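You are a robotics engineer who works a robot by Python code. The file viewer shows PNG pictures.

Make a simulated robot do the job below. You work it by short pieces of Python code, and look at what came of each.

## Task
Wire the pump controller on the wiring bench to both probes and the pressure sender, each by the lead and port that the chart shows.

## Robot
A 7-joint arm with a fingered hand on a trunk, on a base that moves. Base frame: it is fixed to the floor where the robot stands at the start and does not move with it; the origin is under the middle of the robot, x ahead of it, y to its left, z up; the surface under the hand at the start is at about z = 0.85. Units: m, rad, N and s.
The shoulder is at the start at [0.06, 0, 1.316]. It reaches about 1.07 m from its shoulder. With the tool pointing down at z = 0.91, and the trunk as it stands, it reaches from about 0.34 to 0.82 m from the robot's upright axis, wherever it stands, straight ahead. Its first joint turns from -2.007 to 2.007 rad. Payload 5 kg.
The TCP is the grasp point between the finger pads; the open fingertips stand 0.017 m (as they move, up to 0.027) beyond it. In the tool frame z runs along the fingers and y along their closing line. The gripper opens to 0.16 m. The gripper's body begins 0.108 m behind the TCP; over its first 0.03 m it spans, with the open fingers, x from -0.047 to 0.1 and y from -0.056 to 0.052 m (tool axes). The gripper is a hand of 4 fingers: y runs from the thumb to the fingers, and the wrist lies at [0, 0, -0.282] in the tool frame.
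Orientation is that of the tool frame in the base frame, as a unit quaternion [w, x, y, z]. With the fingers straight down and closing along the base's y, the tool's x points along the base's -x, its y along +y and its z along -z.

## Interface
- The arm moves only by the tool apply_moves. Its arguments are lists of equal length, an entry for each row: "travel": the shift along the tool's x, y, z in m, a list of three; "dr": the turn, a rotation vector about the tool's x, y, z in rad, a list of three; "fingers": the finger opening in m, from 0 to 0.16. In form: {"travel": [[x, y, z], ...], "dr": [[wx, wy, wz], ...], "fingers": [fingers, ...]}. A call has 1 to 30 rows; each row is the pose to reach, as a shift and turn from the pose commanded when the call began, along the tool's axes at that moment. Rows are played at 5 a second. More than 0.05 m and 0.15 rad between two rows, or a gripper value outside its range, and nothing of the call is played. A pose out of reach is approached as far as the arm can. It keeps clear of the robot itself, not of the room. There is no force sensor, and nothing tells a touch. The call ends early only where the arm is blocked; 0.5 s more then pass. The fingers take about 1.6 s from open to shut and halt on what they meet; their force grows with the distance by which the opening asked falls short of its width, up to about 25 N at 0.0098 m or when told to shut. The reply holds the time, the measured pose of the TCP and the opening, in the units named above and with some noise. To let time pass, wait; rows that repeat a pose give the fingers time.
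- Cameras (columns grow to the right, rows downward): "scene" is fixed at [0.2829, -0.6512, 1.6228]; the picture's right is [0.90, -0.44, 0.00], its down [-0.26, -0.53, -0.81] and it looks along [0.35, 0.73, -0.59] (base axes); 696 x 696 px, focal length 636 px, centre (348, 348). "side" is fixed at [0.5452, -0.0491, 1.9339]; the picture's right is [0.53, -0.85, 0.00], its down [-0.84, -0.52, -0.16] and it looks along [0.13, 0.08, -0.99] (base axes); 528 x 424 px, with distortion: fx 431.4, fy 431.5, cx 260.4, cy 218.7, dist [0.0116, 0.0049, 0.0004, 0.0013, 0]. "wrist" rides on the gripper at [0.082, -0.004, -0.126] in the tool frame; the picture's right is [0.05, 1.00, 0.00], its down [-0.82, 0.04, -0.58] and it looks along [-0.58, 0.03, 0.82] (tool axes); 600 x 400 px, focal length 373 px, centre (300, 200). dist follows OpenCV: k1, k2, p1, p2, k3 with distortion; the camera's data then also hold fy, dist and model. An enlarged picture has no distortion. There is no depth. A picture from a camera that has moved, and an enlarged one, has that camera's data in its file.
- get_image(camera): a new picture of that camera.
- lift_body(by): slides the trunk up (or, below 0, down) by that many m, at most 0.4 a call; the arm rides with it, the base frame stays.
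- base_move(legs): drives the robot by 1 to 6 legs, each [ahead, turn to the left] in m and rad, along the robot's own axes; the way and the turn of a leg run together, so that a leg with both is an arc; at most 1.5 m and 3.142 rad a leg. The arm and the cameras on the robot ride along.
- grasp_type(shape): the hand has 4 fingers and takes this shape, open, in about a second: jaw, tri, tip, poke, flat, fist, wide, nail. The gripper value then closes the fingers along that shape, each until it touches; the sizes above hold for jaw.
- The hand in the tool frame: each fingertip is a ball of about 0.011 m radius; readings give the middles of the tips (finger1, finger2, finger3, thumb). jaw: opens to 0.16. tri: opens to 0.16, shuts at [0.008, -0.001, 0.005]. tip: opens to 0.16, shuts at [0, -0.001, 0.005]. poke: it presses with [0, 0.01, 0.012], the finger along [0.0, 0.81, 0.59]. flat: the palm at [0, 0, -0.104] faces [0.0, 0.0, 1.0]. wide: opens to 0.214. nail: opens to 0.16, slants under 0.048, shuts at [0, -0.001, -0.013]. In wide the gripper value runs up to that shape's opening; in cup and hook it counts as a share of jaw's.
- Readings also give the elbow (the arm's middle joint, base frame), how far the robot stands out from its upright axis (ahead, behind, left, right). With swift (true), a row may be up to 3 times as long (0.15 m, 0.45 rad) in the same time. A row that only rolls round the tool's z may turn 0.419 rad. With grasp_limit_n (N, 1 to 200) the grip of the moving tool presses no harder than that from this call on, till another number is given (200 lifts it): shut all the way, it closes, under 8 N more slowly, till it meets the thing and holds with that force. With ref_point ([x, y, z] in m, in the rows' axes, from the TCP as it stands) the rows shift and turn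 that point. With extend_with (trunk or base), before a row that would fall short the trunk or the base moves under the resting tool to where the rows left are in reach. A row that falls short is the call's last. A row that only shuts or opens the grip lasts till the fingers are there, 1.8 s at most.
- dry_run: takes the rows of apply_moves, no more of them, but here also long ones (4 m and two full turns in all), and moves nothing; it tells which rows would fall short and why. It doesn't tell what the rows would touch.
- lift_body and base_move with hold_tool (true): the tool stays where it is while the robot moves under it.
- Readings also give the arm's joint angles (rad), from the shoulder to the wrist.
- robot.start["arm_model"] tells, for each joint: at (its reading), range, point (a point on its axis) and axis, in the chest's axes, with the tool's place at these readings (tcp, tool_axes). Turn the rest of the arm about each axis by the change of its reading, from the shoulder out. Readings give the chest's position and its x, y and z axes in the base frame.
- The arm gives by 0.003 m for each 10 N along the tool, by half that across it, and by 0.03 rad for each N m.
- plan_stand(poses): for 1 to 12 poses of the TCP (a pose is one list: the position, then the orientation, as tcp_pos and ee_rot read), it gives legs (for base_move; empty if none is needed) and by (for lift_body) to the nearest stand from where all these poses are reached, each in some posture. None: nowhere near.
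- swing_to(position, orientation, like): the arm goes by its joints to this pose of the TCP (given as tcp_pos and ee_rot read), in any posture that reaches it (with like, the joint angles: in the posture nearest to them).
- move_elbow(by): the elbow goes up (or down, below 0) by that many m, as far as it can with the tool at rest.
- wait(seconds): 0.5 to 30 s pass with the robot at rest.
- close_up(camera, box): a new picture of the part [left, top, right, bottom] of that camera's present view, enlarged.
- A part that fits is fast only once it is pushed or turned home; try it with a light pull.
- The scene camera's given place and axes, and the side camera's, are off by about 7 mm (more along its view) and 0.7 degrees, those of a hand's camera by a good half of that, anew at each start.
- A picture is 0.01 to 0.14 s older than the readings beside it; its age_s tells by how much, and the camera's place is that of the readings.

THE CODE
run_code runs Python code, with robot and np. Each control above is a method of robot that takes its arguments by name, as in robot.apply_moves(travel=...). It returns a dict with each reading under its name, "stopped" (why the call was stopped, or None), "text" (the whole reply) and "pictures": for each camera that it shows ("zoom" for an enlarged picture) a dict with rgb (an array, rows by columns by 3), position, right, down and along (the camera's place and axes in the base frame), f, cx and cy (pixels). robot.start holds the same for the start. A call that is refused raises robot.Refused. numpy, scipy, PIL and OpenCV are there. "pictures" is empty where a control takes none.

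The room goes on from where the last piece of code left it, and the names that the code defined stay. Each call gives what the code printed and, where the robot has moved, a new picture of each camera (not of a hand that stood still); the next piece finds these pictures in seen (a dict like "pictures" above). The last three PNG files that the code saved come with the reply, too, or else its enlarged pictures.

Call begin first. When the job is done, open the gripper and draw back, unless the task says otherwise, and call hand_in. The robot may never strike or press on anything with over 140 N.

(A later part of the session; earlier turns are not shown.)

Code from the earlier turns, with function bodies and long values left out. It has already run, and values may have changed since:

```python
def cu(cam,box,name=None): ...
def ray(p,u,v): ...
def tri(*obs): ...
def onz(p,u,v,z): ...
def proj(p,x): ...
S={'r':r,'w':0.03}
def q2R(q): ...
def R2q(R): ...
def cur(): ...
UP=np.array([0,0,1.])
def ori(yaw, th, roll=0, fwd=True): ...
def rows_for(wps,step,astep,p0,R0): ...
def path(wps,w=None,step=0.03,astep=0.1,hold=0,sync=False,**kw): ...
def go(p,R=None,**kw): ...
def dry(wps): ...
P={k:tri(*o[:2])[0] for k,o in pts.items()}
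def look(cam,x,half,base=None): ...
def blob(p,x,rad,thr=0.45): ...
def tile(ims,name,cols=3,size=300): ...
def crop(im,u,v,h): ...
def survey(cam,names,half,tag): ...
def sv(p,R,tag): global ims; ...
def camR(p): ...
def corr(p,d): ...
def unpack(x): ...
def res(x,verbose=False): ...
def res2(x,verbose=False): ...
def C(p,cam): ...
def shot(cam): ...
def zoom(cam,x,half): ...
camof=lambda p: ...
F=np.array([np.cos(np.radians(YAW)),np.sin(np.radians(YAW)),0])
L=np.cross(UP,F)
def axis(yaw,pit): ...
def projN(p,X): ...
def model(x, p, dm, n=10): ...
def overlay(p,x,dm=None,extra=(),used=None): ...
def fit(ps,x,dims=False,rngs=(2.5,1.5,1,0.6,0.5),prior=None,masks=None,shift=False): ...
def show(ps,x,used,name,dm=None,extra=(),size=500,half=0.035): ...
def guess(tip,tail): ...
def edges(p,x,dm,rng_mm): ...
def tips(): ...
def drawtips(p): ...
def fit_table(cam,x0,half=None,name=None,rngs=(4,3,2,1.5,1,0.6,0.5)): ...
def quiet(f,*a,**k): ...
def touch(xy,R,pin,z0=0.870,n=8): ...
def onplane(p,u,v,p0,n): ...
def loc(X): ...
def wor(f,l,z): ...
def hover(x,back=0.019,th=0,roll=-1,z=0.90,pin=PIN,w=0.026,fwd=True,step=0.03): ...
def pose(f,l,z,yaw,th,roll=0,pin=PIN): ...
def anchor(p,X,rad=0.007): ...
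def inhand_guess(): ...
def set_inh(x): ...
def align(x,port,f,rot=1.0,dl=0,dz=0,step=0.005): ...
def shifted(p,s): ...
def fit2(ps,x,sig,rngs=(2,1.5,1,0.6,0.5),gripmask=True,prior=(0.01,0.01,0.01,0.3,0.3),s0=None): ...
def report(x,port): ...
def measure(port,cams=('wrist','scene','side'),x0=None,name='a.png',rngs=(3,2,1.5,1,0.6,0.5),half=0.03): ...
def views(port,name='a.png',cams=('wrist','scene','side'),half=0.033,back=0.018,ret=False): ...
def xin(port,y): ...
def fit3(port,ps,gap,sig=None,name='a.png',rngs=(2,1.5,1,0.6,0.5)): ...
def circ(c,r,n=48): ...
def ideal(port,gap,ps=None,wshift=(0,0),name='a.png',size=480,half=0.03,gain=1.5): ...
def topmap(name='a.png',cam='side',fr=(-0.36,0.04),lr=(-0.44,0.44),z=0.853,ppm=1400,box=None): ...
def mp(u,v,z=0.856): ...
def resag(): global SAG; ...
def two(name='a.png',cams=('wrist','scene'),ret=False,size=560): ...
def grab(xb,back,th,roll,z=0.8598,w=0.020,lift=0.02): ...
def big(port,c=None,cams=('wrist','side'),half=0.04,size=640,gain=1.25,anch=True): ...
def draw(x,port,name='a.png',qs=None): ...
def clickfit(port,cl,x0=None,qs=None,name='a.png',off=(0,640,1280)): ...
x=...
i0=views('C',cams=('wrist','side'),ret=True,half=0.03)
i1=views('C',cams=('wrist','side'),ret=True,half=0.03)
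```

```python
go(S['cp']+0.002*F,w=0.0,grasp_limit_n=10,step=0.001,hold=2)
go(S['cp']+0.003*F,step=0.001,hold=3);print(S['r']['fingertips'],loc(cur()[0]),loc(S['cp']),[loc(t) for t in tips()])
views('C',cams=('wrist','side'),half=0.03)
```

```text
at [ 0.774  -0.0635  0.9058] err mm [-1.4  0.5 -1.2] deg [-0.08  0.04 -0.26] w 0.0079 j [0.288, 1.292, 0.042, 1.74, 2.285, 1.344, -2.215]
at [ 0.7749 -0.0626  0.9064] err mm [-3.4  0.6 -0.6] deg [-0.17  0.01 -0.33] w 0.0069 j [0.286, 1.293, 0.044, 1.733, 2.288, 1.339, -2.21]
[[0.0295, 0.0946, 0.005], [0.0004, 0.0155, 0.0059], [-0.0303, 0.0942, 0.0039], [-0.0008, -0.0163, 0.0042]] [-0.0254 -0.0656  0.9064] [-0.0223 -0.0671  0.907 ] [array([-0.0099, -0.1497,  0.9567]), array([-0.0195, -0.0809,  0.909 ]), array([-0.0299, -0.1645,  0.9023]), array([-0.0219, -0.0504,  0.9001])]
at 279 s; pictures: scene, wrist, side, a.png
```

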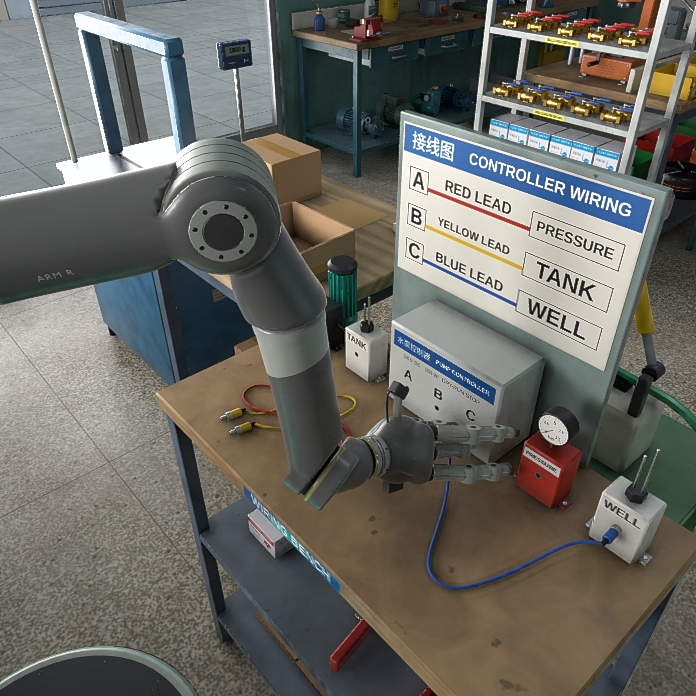

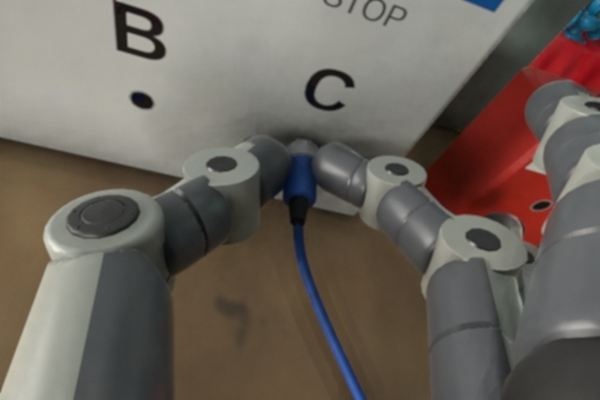

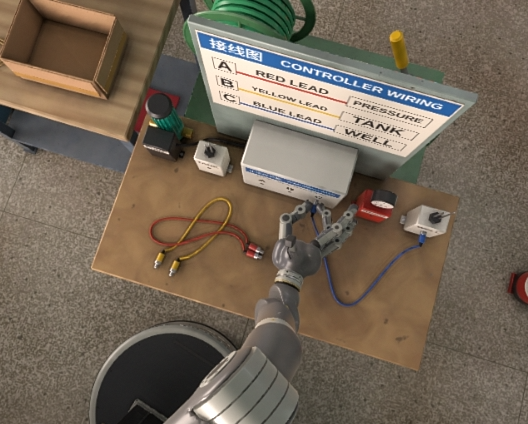

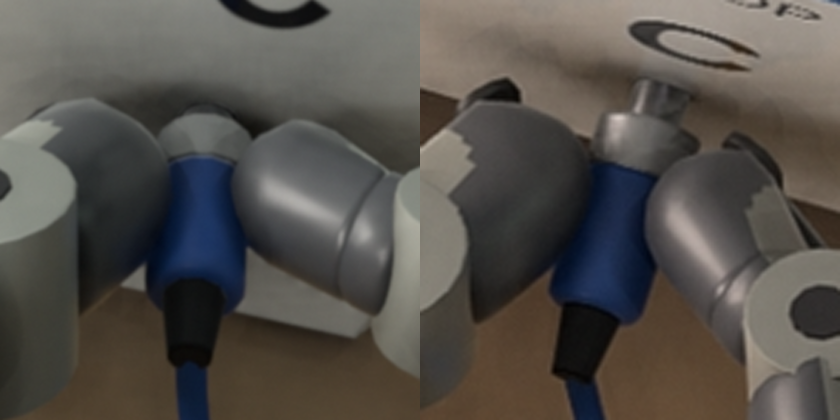

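```python
go(S['cp']+0.0018*F-0.0004*L,step=0.001,hold=3)
i0=views('C',cams=('wrist','side'),ret=True,half=0.03)
go(S['cp']-0.002*F,step=0.001,hold=1)
go(S['cp'],w=0.018,hold=3);print(S['r']['fingertips'])
i1=views('C',cams=('wrist','side'),ret=True,half=0.03);tile(i0+i1,'a.png',2,480)
print('pinch rel axis',loc(tips()[[1,3]].mean(0))-loc(P['C']))
```

```text
at [ 0.7766 -0.0614  0.9066] err mm [-3.6  1.7 -0.4] deg [-0.15  0.15 -0.01] w 0.0069 j [0.284, 1.295, 0.044, 1.731, 2.29, 1.335, -2.208]
at [ 0.7762 -0.0616  0.9061] err mm [-2.   2.1 -0.9] deg [-0.12  0.06 -0.01] w 0.0068 j [0.286, 1.297, 0.042, 1.731, 2.288, 1.34, -2.21]
at [ 0.7778 -0.0614  0.9052] err mm [-0.4  2.3 -1.8] deg [-0.06  0.06 -0.1 ] w 0.0161 j [0.284, 1.297, 0.044, 1.728, 2.288, 1.335, -2.208]
[[0.0307, 0.1237, -0.015], [0.0006, 0.0203, 0.0069], [-0.0304, 0.1247, -0.0143], [-0.0007, -0.0214, 0.005]]
pinch rel axis [-0.0166  0.005   0.0044]
at 283 s; pictures: scene, wrist, side, a.png
```

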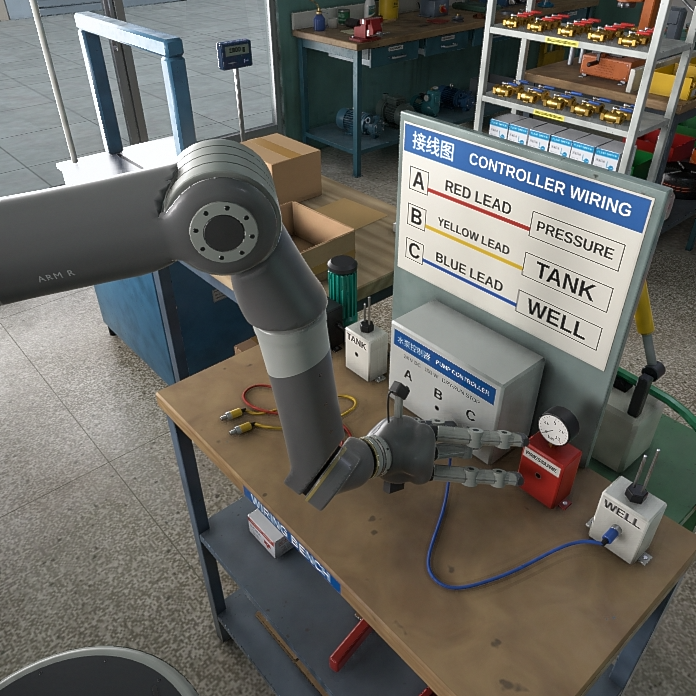

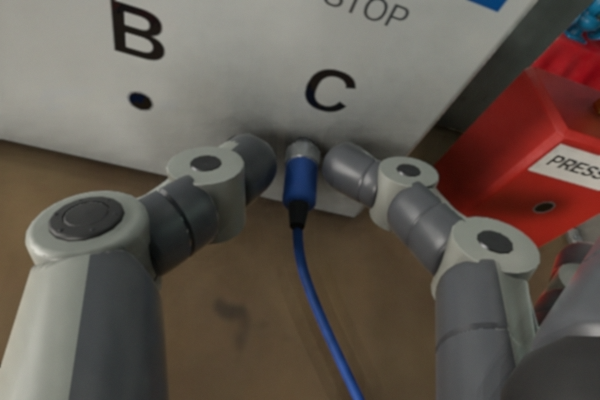

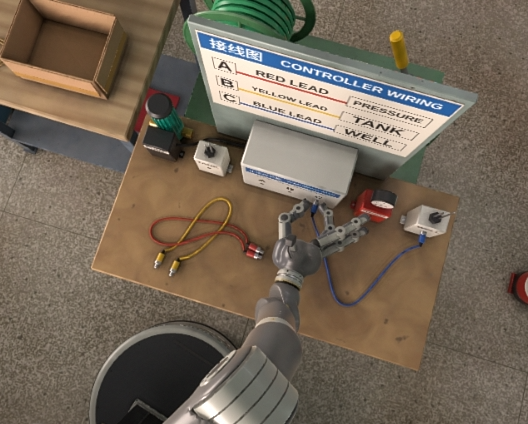

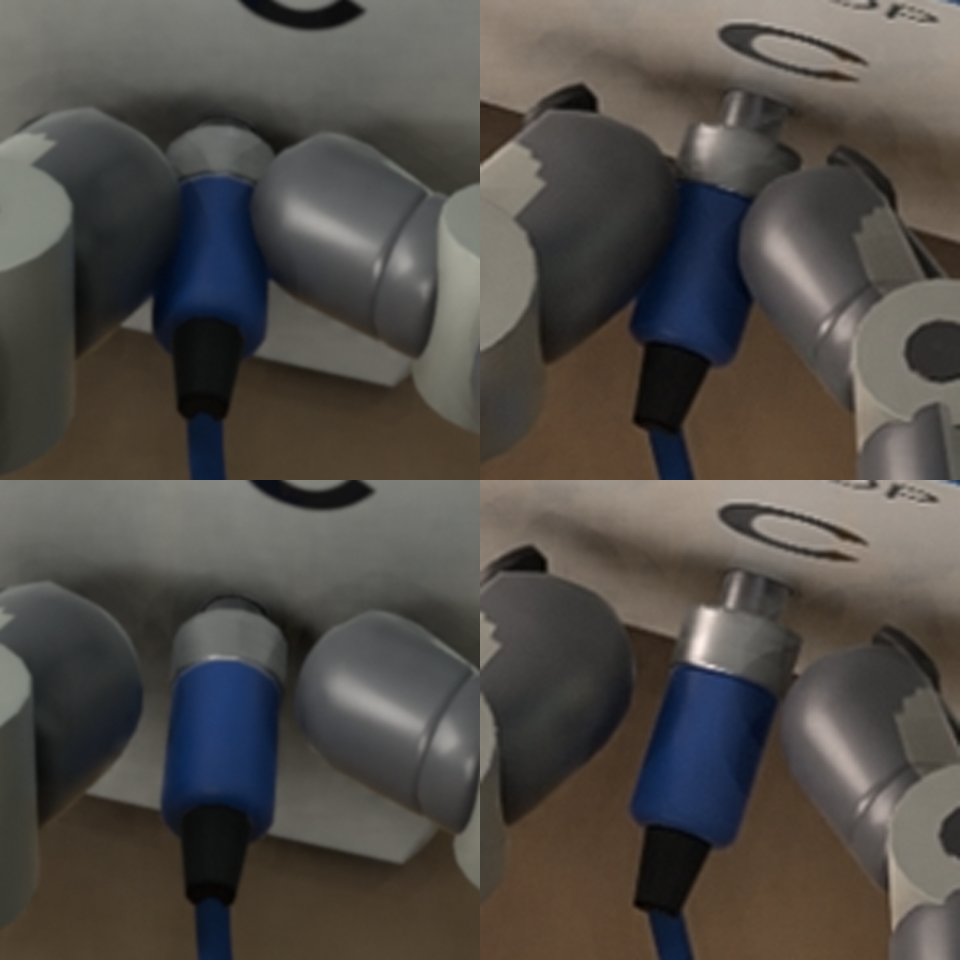

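```python
def rolled_up(): 
    y=S['cR'][:,1];u=np.cross(y,F);return u/np.linalg.norm(u)*np.sign(u[2])
def st(): print('tcp',loc(cur()[0]),'cmd',loc(S['cp']),'defl f mm',round((S['cp']-cur()[0])@F*1000,1),'w',S['r']['width'])
go(S['cp']-0.010*F-0.006*rolled_up(),step=0.002,hold=2)
go(S['cp'],w=0.0,grasp_limit_n=25,hold=5);st()
i0=views('C',cams=('wrist','side'),ret=True,half=0.03)
go(S['cp']+0.006*F,step=0.001,hold=2);st()
i1=views('C',cams=('wrist','side'),ret=True,half=0.03)
go(S['cp']+0.004*F,step=0.001,hold=3);st()
i2=views('C',cams=('wrist','side'),ret=True,half=0.03);tile([i0[0],i1[0],i2[0],i0[1],i1[1],i2[1]],'a.png',3,400)
```

```text
at [ 0.7695 -0.066   0.9004] err mm [ 0.5  1.7 -0.8] deg [ 0.03  0.08 -0.03] w 0.0161 j [0.291, 1.306, 0.035, 1.742, 2.272, 1.365, -2.22]
at [ 0.7705 -0.0665  0.8997] err mm [ 1.5  1.2 -1.5] deg [-0.06  0.06 -0.1 ] w 0.0087 j [0.291, 1.306, 0.035, 1.738, 2.276, 1.363, -2.22]
tcp [-0.0307 -0.0683  0.8997] cmd [-0.0325 -0.0691  0.9012] defl f mm -1.8 w 0.0087
at [ 0.7697 -0.0674  0.8995] err mm [-5.1 -1.2 -1.7] deg [-0.15  0.15 -0.01] w 0.0092 j [0.29, 1.306, 0.035, 1.735, 2.279, 1.354, -2.215]
tcp [-0.0317 -0.0689  0.8995] cmd [-0.0265 -0.0691  0.9012] defl f mm 5.2 w 0.0092
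at [ 0.7703 -0.0659  0.8984] err mm [-8.3 -0.7 -2.8] deg [-0.14  0.22 -0.04] w 0.0091 j [0.288, 1.309, 0.037, 1.726, 2.283, 1.346, -2.211]
tcp [-0.0307 -0.0676  0.8984] cmd [-0.0225 -0.0691  0.9012] defl f mm 8.2 w 0.0091
at 290 s; pictures: scene, wrist, side, a.png
```

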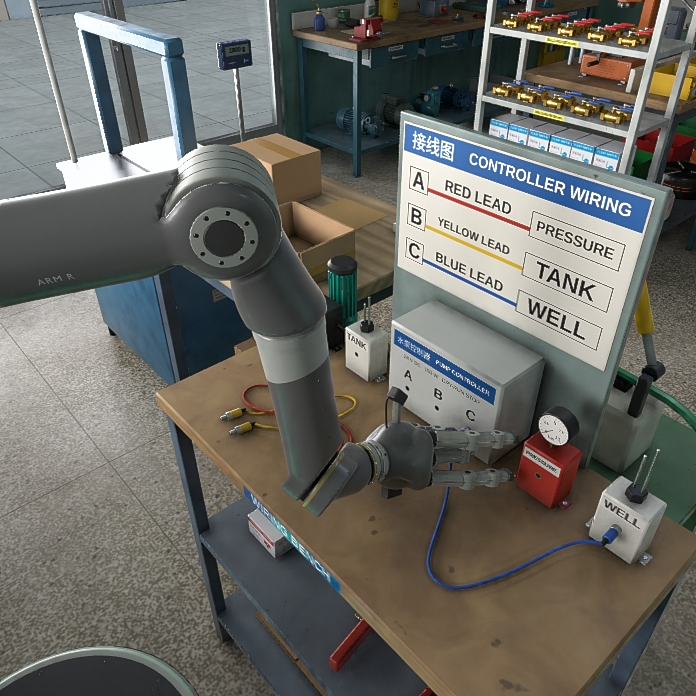

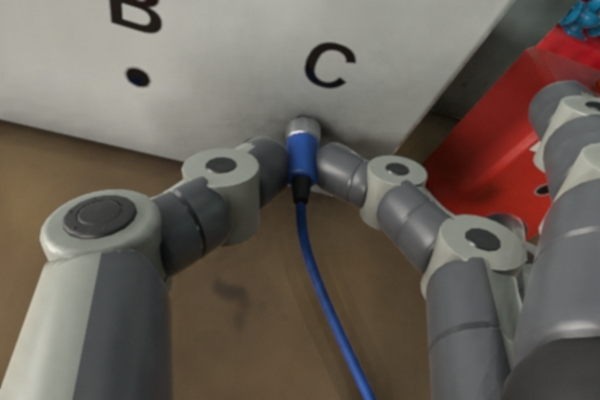

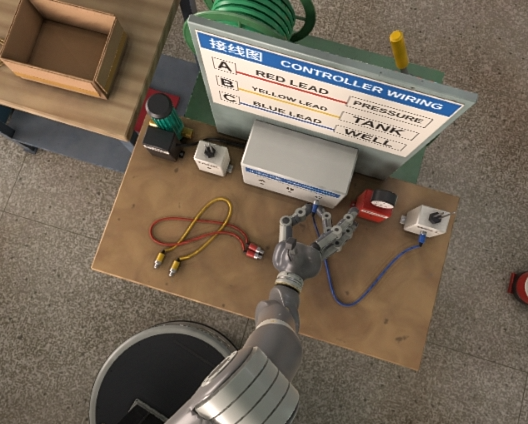

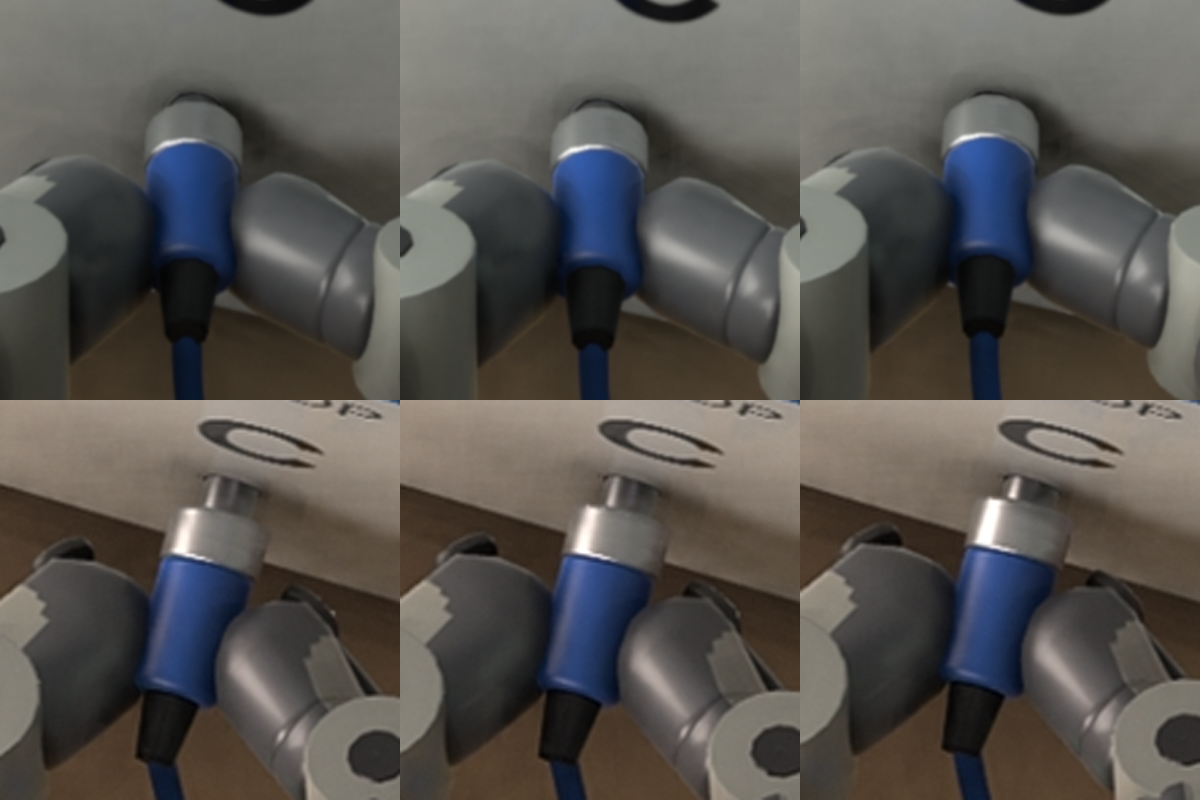

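```python
go(S['cp']+0.002*F+0.0004*UP,step=0.001,hold=3);st()
i0=views('C',cams=('wrist','side'),ret=True,half=0.03)
go(S['cp']+0.0015*F,step=0.001,hold=3);st()
i1=views('C',cams=('wrist','side'),ret=True,half=0.03);tile(i0+i1,'a.png',2,420)
```

```text
at [ 0.7744 -0.0654  0.9006] err mm [-6.2 -0.8 -1. ] deg [-0.14  0.22 -0.04] w 0.0092 j [0.284, 1.307, 0.037, 1.723, 2.286, 1.339, -2.206]
tcp [-0.0266 -0.0682  0.9006] cmd [-0.0205 -0.0691  0.9016] defl f mm 6.2 w 0.0092
at [ 0.7758 -0.064   0.8992] err mm [-6.2  0.3 -2.4] deg [-0.1   0.31 -0.13] w 0.0092 j [0.284, 1.309, 0.038, 1.717, 2.29, 1.335, -2.204]
tcp [-0.0249 -0.0672  0.8992] cmd [-0.019  -0.0691  0.9016] defl f mm 5.9 w 0.0092
at 292 s; pictures: scene, wrist, side, a.png
```

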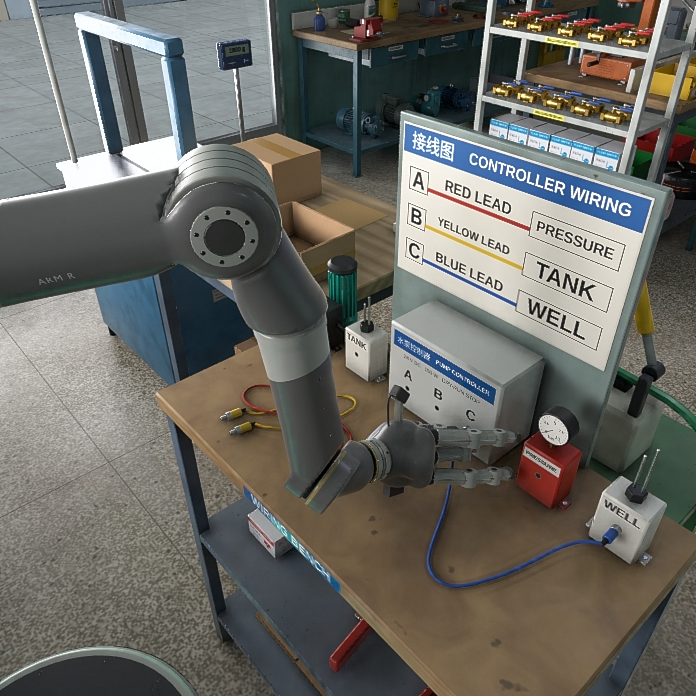

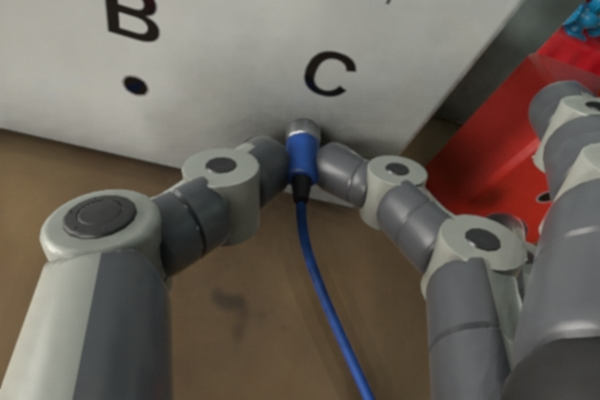

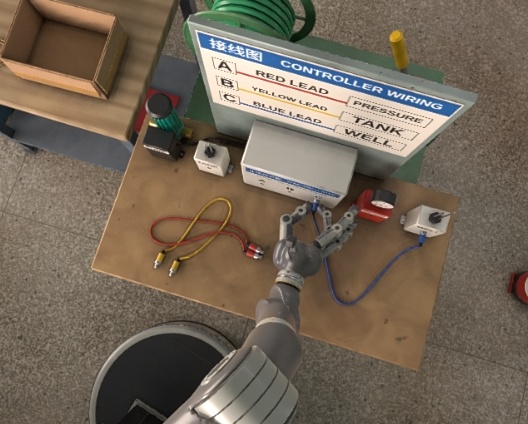

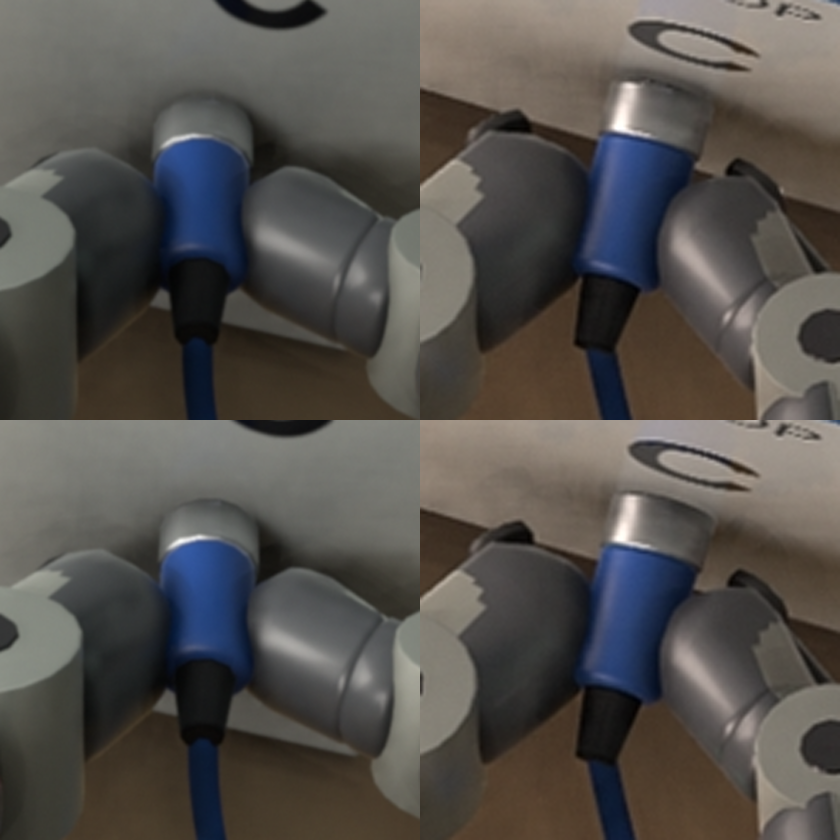

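```python
def sidepic(port): return views(port,cams=('side',),ret=True,half=0.025,back=0.014)[0]
ims=[sidepic('C')]
go(S['cp']+0.0018*F,step=0.001,hold=3);st();ims.append(sidepic('C'))
go(S['cp']+0.0015*F,step=0.001,hold=3);st();ims.append(sidepic('C'))
d=(S['cp']-cur()[0])@F
go(S['cp']-(d+0.0012)*F,step=0.001,hold=3);st();ims.append(sidepic('C'))
tile(ims,'a.png',4,340)
```

```text
at [ 0.7759 -0.0639  0.8989] err mm [-7.9 -0.1 -2.7] deg [ 0.01  0.06 -0.19] w 0.0092 j [0.283, 1.311, 0.038, 1.716, 2.292, 1.337, -2.204]
tcp [-0.0248 -0.0672  0.8989] cmd [-0.0172 -0.0691  0.9016] defl f mm 7.6 w 0.0092
at [ 0.7761 -0.0638  0.899 ] err mm [-9.1 -0.4 -2.6] deg [-0.19  0.29 -0.2 ] w 0.0093 j [0.283, 1.309, 0.038, 1.716, 2.293, 1.333, -2.203]
tcp [-0.0246 -0.0671  0.899 ] cmd [-0.0157 -0.0691  0.9016] defl f mm 8.9 w 0.0093
at [ 0.7765 -0.0663  0.9001] err mm [ 1.  -0.3 -1.5] deg [-0.17  0.13 -0.17] w 0.009 j [0.284, 1.307, 0.035, 1.723, 2.285, 1.346, -2.208]
tcp [-0.0248 -0.0696  0.9001] cmd [-0.0258 -0.0691  0.9016] defl f mm -0.9 w 0.009
at 298 s; pictures: scene, wrist, side, a.png
```

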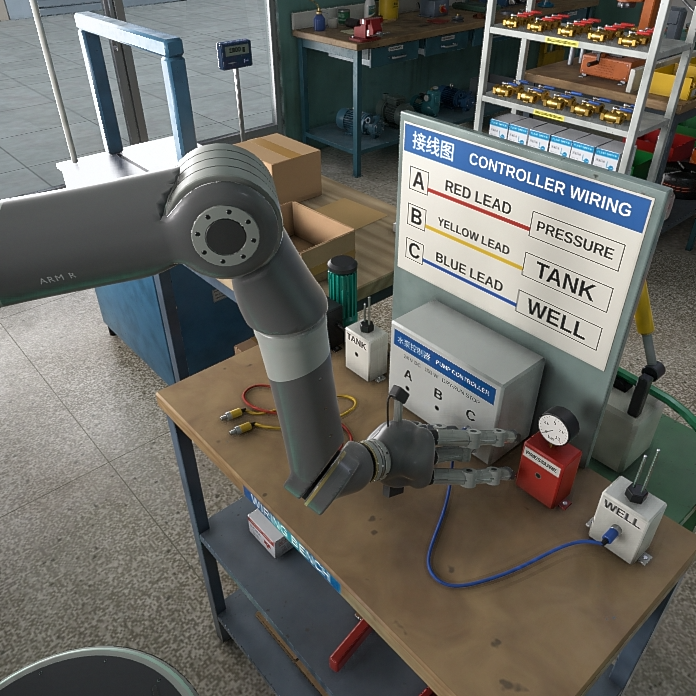

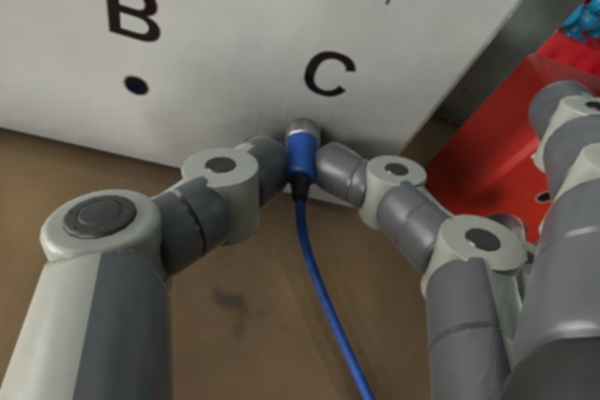

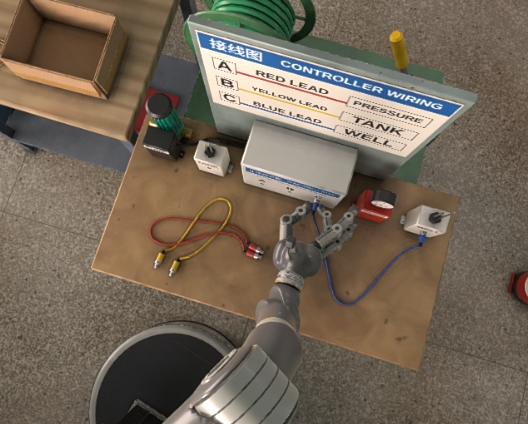

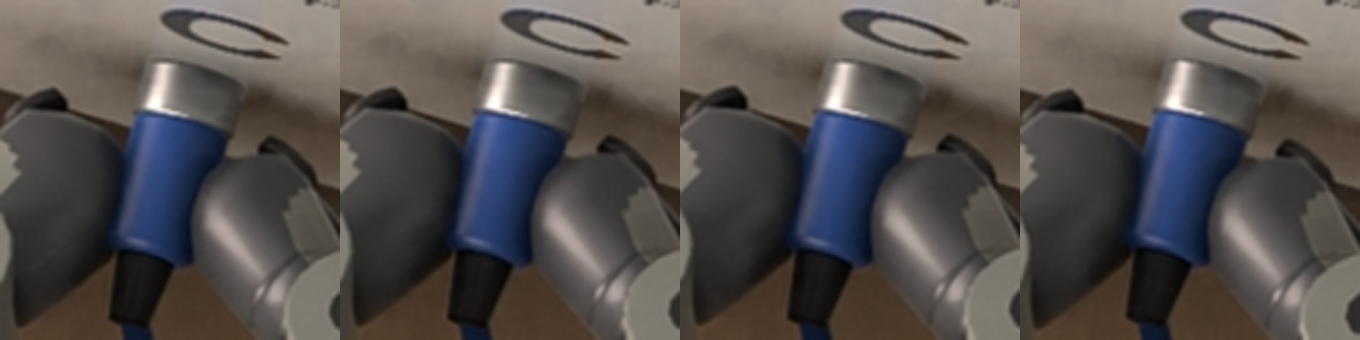

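```python
def release(port):
    go(S['cp']+0.0018*F,step=0.001,hold=1)
    go(S['cp'],w=0.024,hold=2)
    path([(S['cp']+0.025*rolled_up()-0.006*F,S['cR']),(S['cp']+0.07*UP-0.07*F,S['cR'])],step=0.01,hold=1)
release('C')
go(*pose(-0.22,-0.24,1.03,15,55,0),step=0.025,hold=1)
topmap(lr=(-0.12,0.44),ppm=1800,box=[80,130,310,315])
views('C',cams=('scene','side'),ret=True);ideal('C',0.0,gain=1.1,name='b.png')
```

```text
at [ 0.7765 -0.0662  0.9001] err mm [-0.7 -0.6 -1.5] deg [-0.17  0.13 -0.17] w 0.009 j [0.283, 1.307, 0.035, 1.724, 2.286, 1.346, -2.208]
at [ 0.7748 -0.0633  0.9   ] err mm [-2.4  2.3 -1.6] deg [-0.06  0.06 -0.1 ] w 0.0257 j [0.283, 1.306, 0.035, 1.724, 2.285, 1.347, -2.208]
at [ 0.7087 -0.0822  0.9714] err mm [-0.9  1.5 -0.2] deg [-0.17  0.13 -0.17] w 0.0257 j [0.339, 1.1, 0.005, 2.026, 2.185, 1.47, -2.271]
at [ 0.6294 -0.2824  1.0336] err mm [-0.2  2.3 -0.4] deg [ 0.17 -0.02 -0.14] w 0.0257 j [0.599, 0.831, -0.215, 1.958, 1.581, 1.11, -1.382]
at 305 s; pictures: scene, wrist, side, a.png, b.png
```

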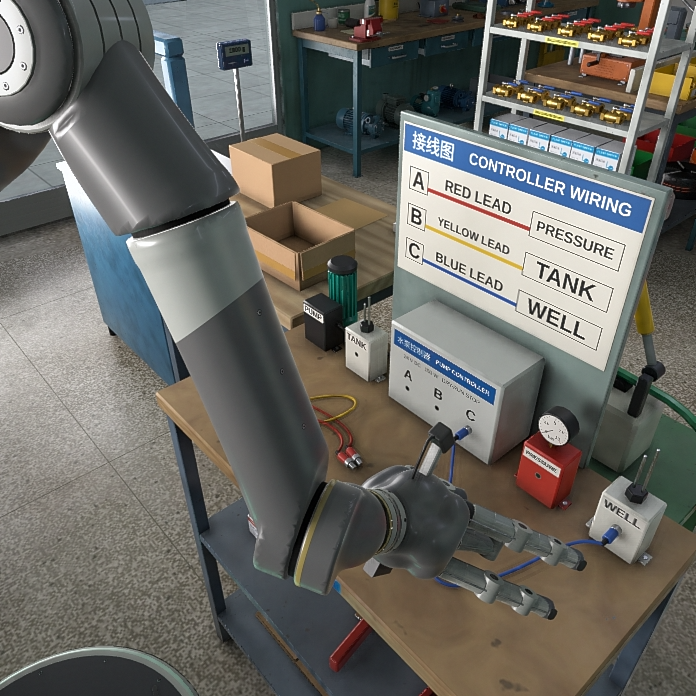

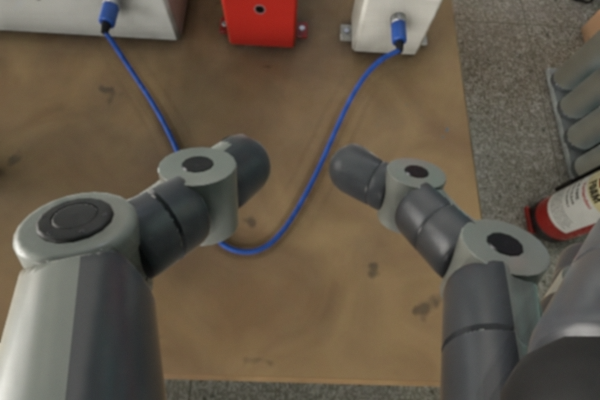

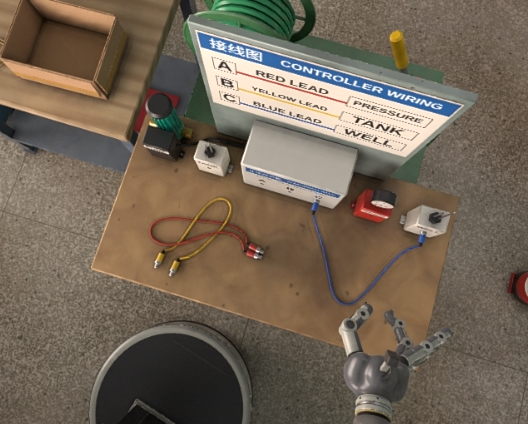

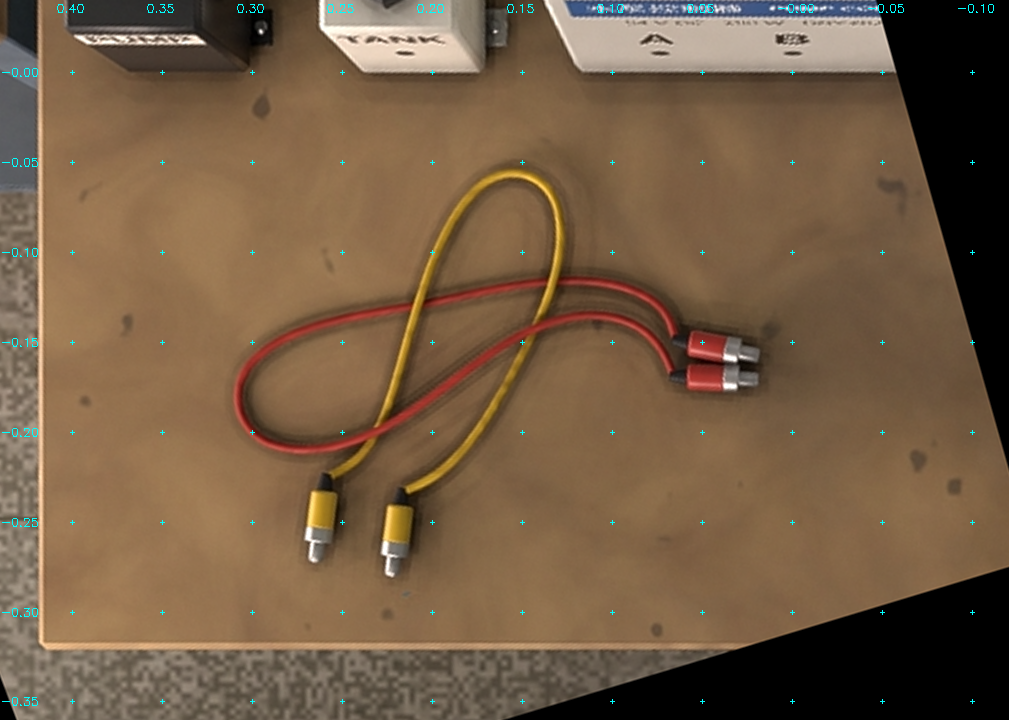

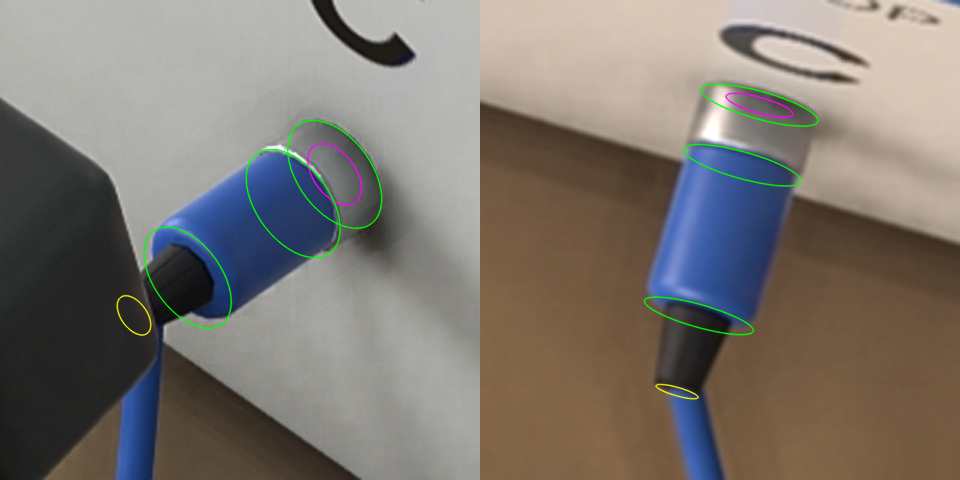

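```python
xr1=guess(mp(759,379),mp(671,377));xr2=guess(mp(759,355),mp(674,342))
xr1,_=fit_table('side',xr1,rngs=(2,1.5,1,0.8));xr2,_=fit_table('side',xr2,rngs=(2,1.5,1,0.8));print(loc(xr1[:3]),loc(xr2[:3]))
g1=loc(xr1[:3]-0.016*axis(xr1[3],0))
wps=[pose(-0.2,-0.05,1.0,15,25,0),pose(g1[0],g1[1],0.94,15,0,-1),pose(g1[0]+0.002,g1[1],0.895,15,0,-1)]
path(wps,w=0.004,hold=2);resag();two(cams=('wrist','scene'))
```

```text
side [ 0.6102 -0.0074  0.856 ] -78.0 used 0.7
side [ 0.6248 -0.0042  0.856 ] -85.9 used 0.61
[-0.1703  0.0303  0.856 ] [-0.1553  0.0296  0.856 ]
at [0.6094 0.0079 0.8999] err mm [-0.4  1.6 -1. ] deg [-0.31  0.06 -0.05] w 0.0039 j [-0.429, 1.025, -0.548, 1.733, 0.661, 0.754, 0.49]
sag [-0.8  0.6 -1.5]
at 309 s; pictures: scene, wrist, side, a.png
```

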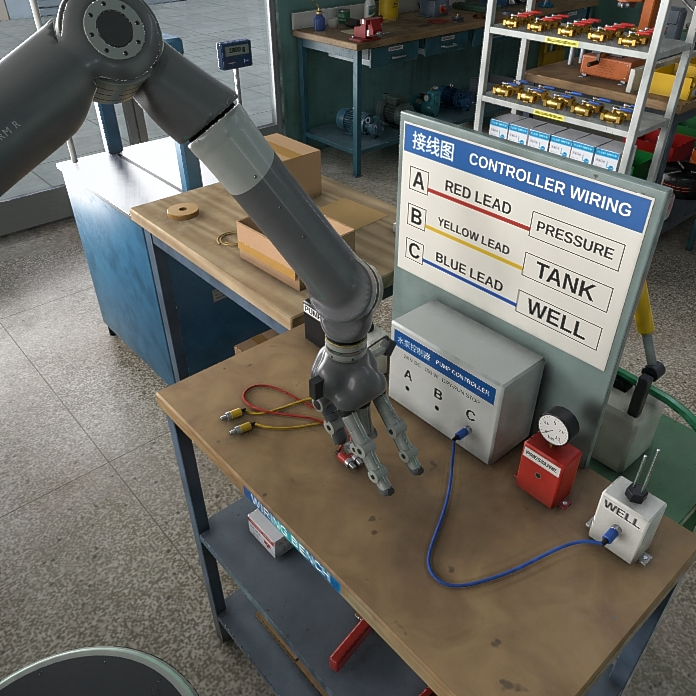

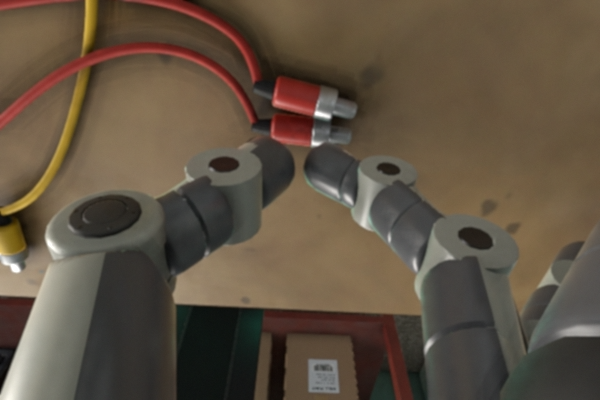

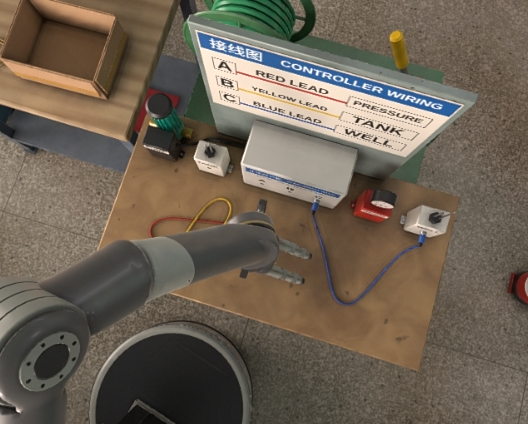

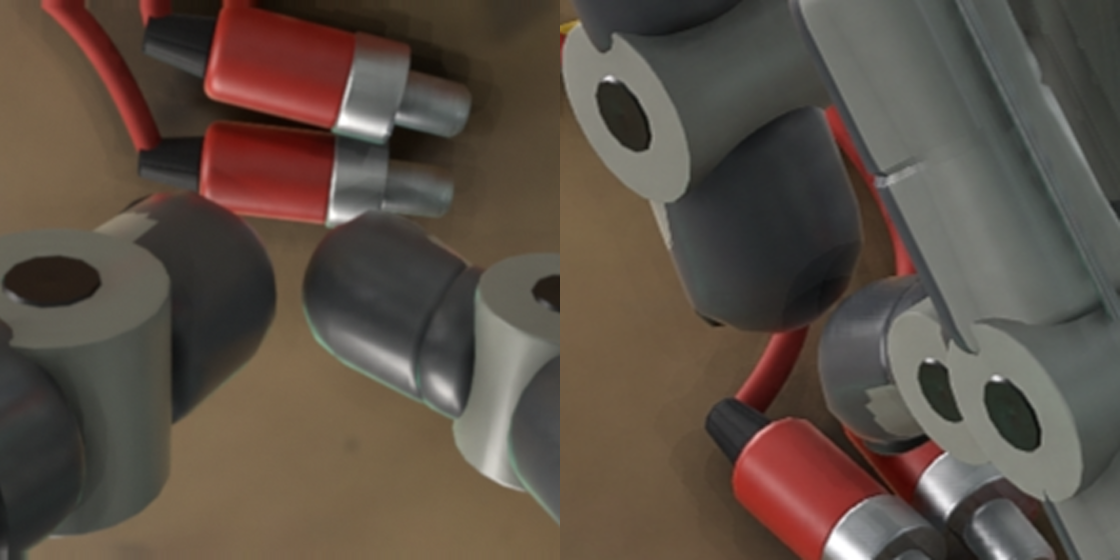

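```python
xr1,_=fit_table('wrist',xr1,rngs=(2,1.5,1,0.6),half=130);g1=loc(xr1[:3]-0.018*axis(xr1[3],0));print(g1)
go(*pose(g1[0]+0.001,g1[1]-0.013,0.884,15,0,-1),step=0.004,hold=1)
go(*pose(g1[0]+0.001,g1[1]-0.013,0.8765,15,0,-1),step=0.002,hold=2);print(tips()[:,2])
i0=[shot('wrist')['rgb']]
go(S['cp']-0.03*F,step=0.004,hold=1);i0.append(shot('wrist')['rgb'])
go(S['cp']+0.025*UP,step=0.006,hold=1);tile(i0,'a.png',2,600)
```

```text
wrist [ 0.6092 -0.0067  0.856 ] -79.5 used 0.73
[-0.1696  0.0491  0.856 ]
at [ 0.6113 -0.0007  0.8886] err mm [-0.   2.3 -1.3] deg [-0.2   0.07 -0.07] w 0.0039 j [-0.403, 1.047, -0.534, 1.719, 0.675, 0.742, 0.475]
at [ 0.6118 -0.0001  0.8821] err mm [ 0.5  2.9 -0.3] deg [-0.3  -0.05 -0.05] w 0.0039 j [-0.398, 1.059, -0.527, 1.712, 0.684, 0.731, 0.473]
[0.8956 0.8765 0.894  0.878 ]
at [ 0.5799 -0.0096  0.8827] err mm [-2.5  1.2  0.3] deg [-0.3  -0.05 -0.05] w 0.0031 j [-0.379, 1.011, -0.499, 1.819, 0.73, 0.654, 0.424]
at [ 0.5817 -0.009   0.9069] err mm [-0.7  1.8 -0.5] deg [-0.3  -0.05 -0.07] w 0.0031 j [-0.401, 0.963, -0.529, 1.838, 0.689, 0.691, 0.438]
at 315 s; pictures: scene, wrist, side, a.png
```

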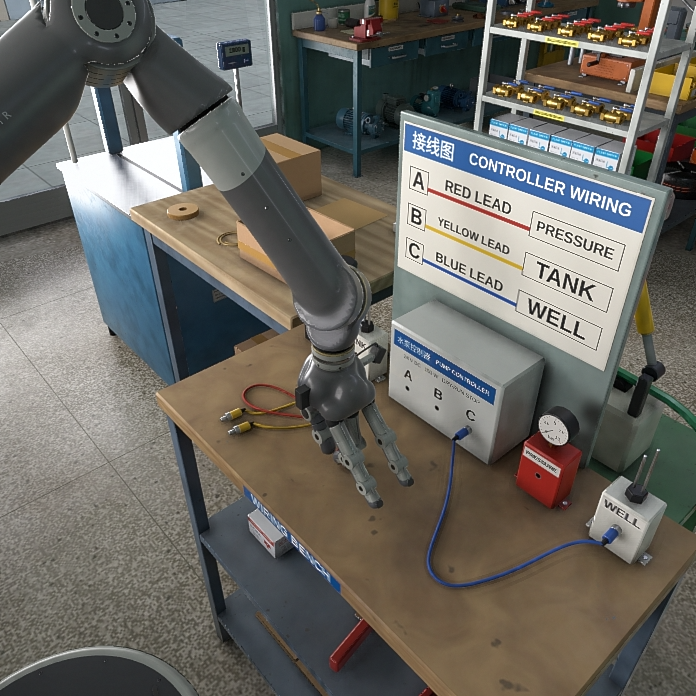

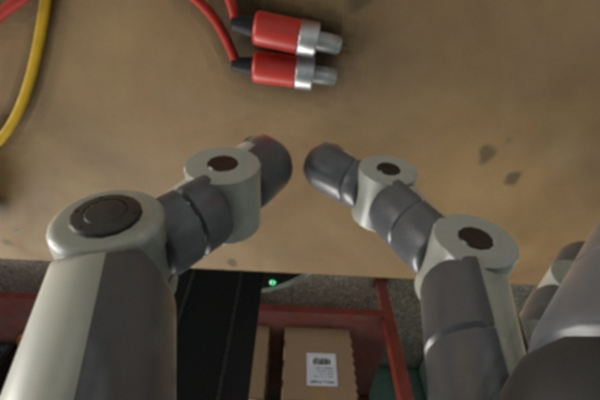

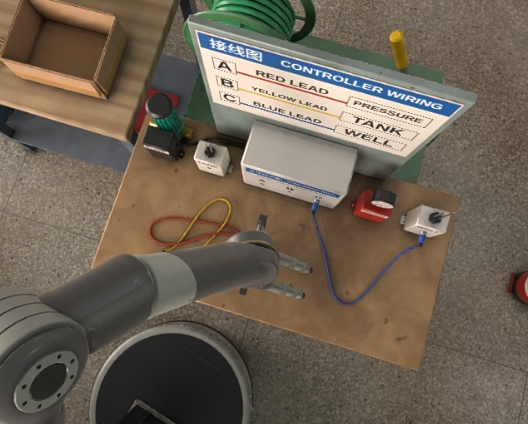

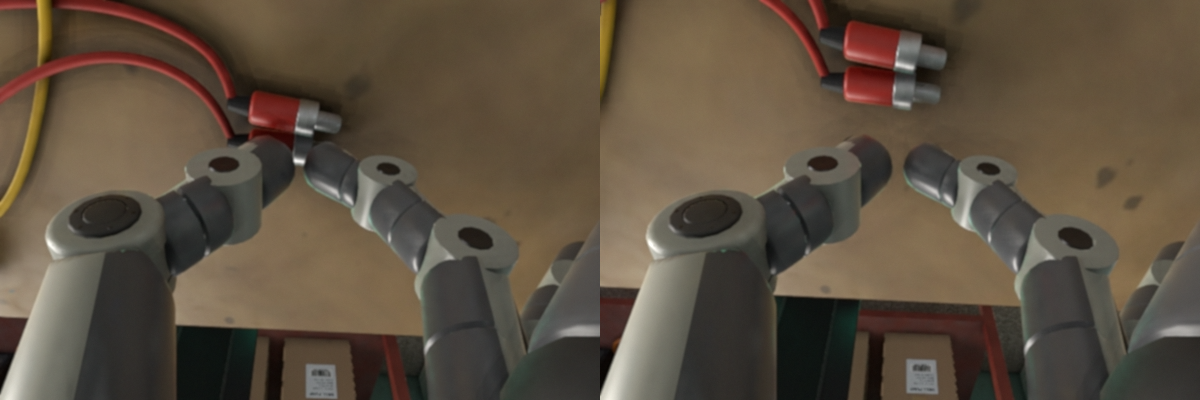

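```python
go(*pose(g1[0]+0.001,g1[1]-0.013,0.89,15,0,-1),step=0.01,hold=1)
go(*pose(g1[0]+0.001,g1[1]-0.013,0.876,15,0,-1),step=0.004,hold=2)
for i in range(3):
    go(S['cp']-0.0013*UP,hold=2)
i0=two(ret=True,cams=('wrist','scene'))
go(S['cp']-0.012*F,step=0.003,hold=1);i0+=two(ret=True,cams=('wrist','scene'))
tile(i0,'a.png',2,480)
```

```text
at [ 0.611  -0.0018  0.8941] err mm [-0.3  1.2 -1.8] deg [-0.3  -0.05 -0.05] w 0.0031 j [-0.401, 1.031, -0.534, 1.726, 0.66, 0.744, 0.482]
at [ 0.6098 -0.0003  0.8827] err mm [-1.5  2.7  0.8] deg [-0.19 -0.04 -0.05] w 0.0029 j [-0.389, 1.054, -0.518, 1.714, 0.677, 0.726, 0.476]
at [ 0.6088 -0.0021  0.8812] err mm [-2.5  0.9  0.6] deg [-0.19 -0.04 -0.05] w 0.0041 j [-0.389, 1.056, -0.517, 1.712, 0.677, 0.726, 0.475]
at [ 0.609  -0.0026  0.8817] err mm [-2.3  0.4  2.4] deg [ 0.04 -0.01 -0.05] w 0.0033 j [-0.387, 1.056, -0.518, 1.712, 0.677, 0.728, 0.475]
at [ 0.6105 -0.0015  0.8826] err mm [-0.8  1.5  4.6] deg [ 0.06 -0.12 -0.05] w 0.0038 j [-0.386, 1.056, -0.517, 1.712, 0.679, 0.726, 0.473]
at [ 0.5985 -0.0043  0.8829] err mm [-1.2  1.8  4.9] deg [ 0.17 -0.11 -0.05] w 0.0039 j [-0.377, 1.037, -0.503, 1.754, 0.698, 0.695, 0.452]
at 323 s; pictures: scene, wrist, side, a.png
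```

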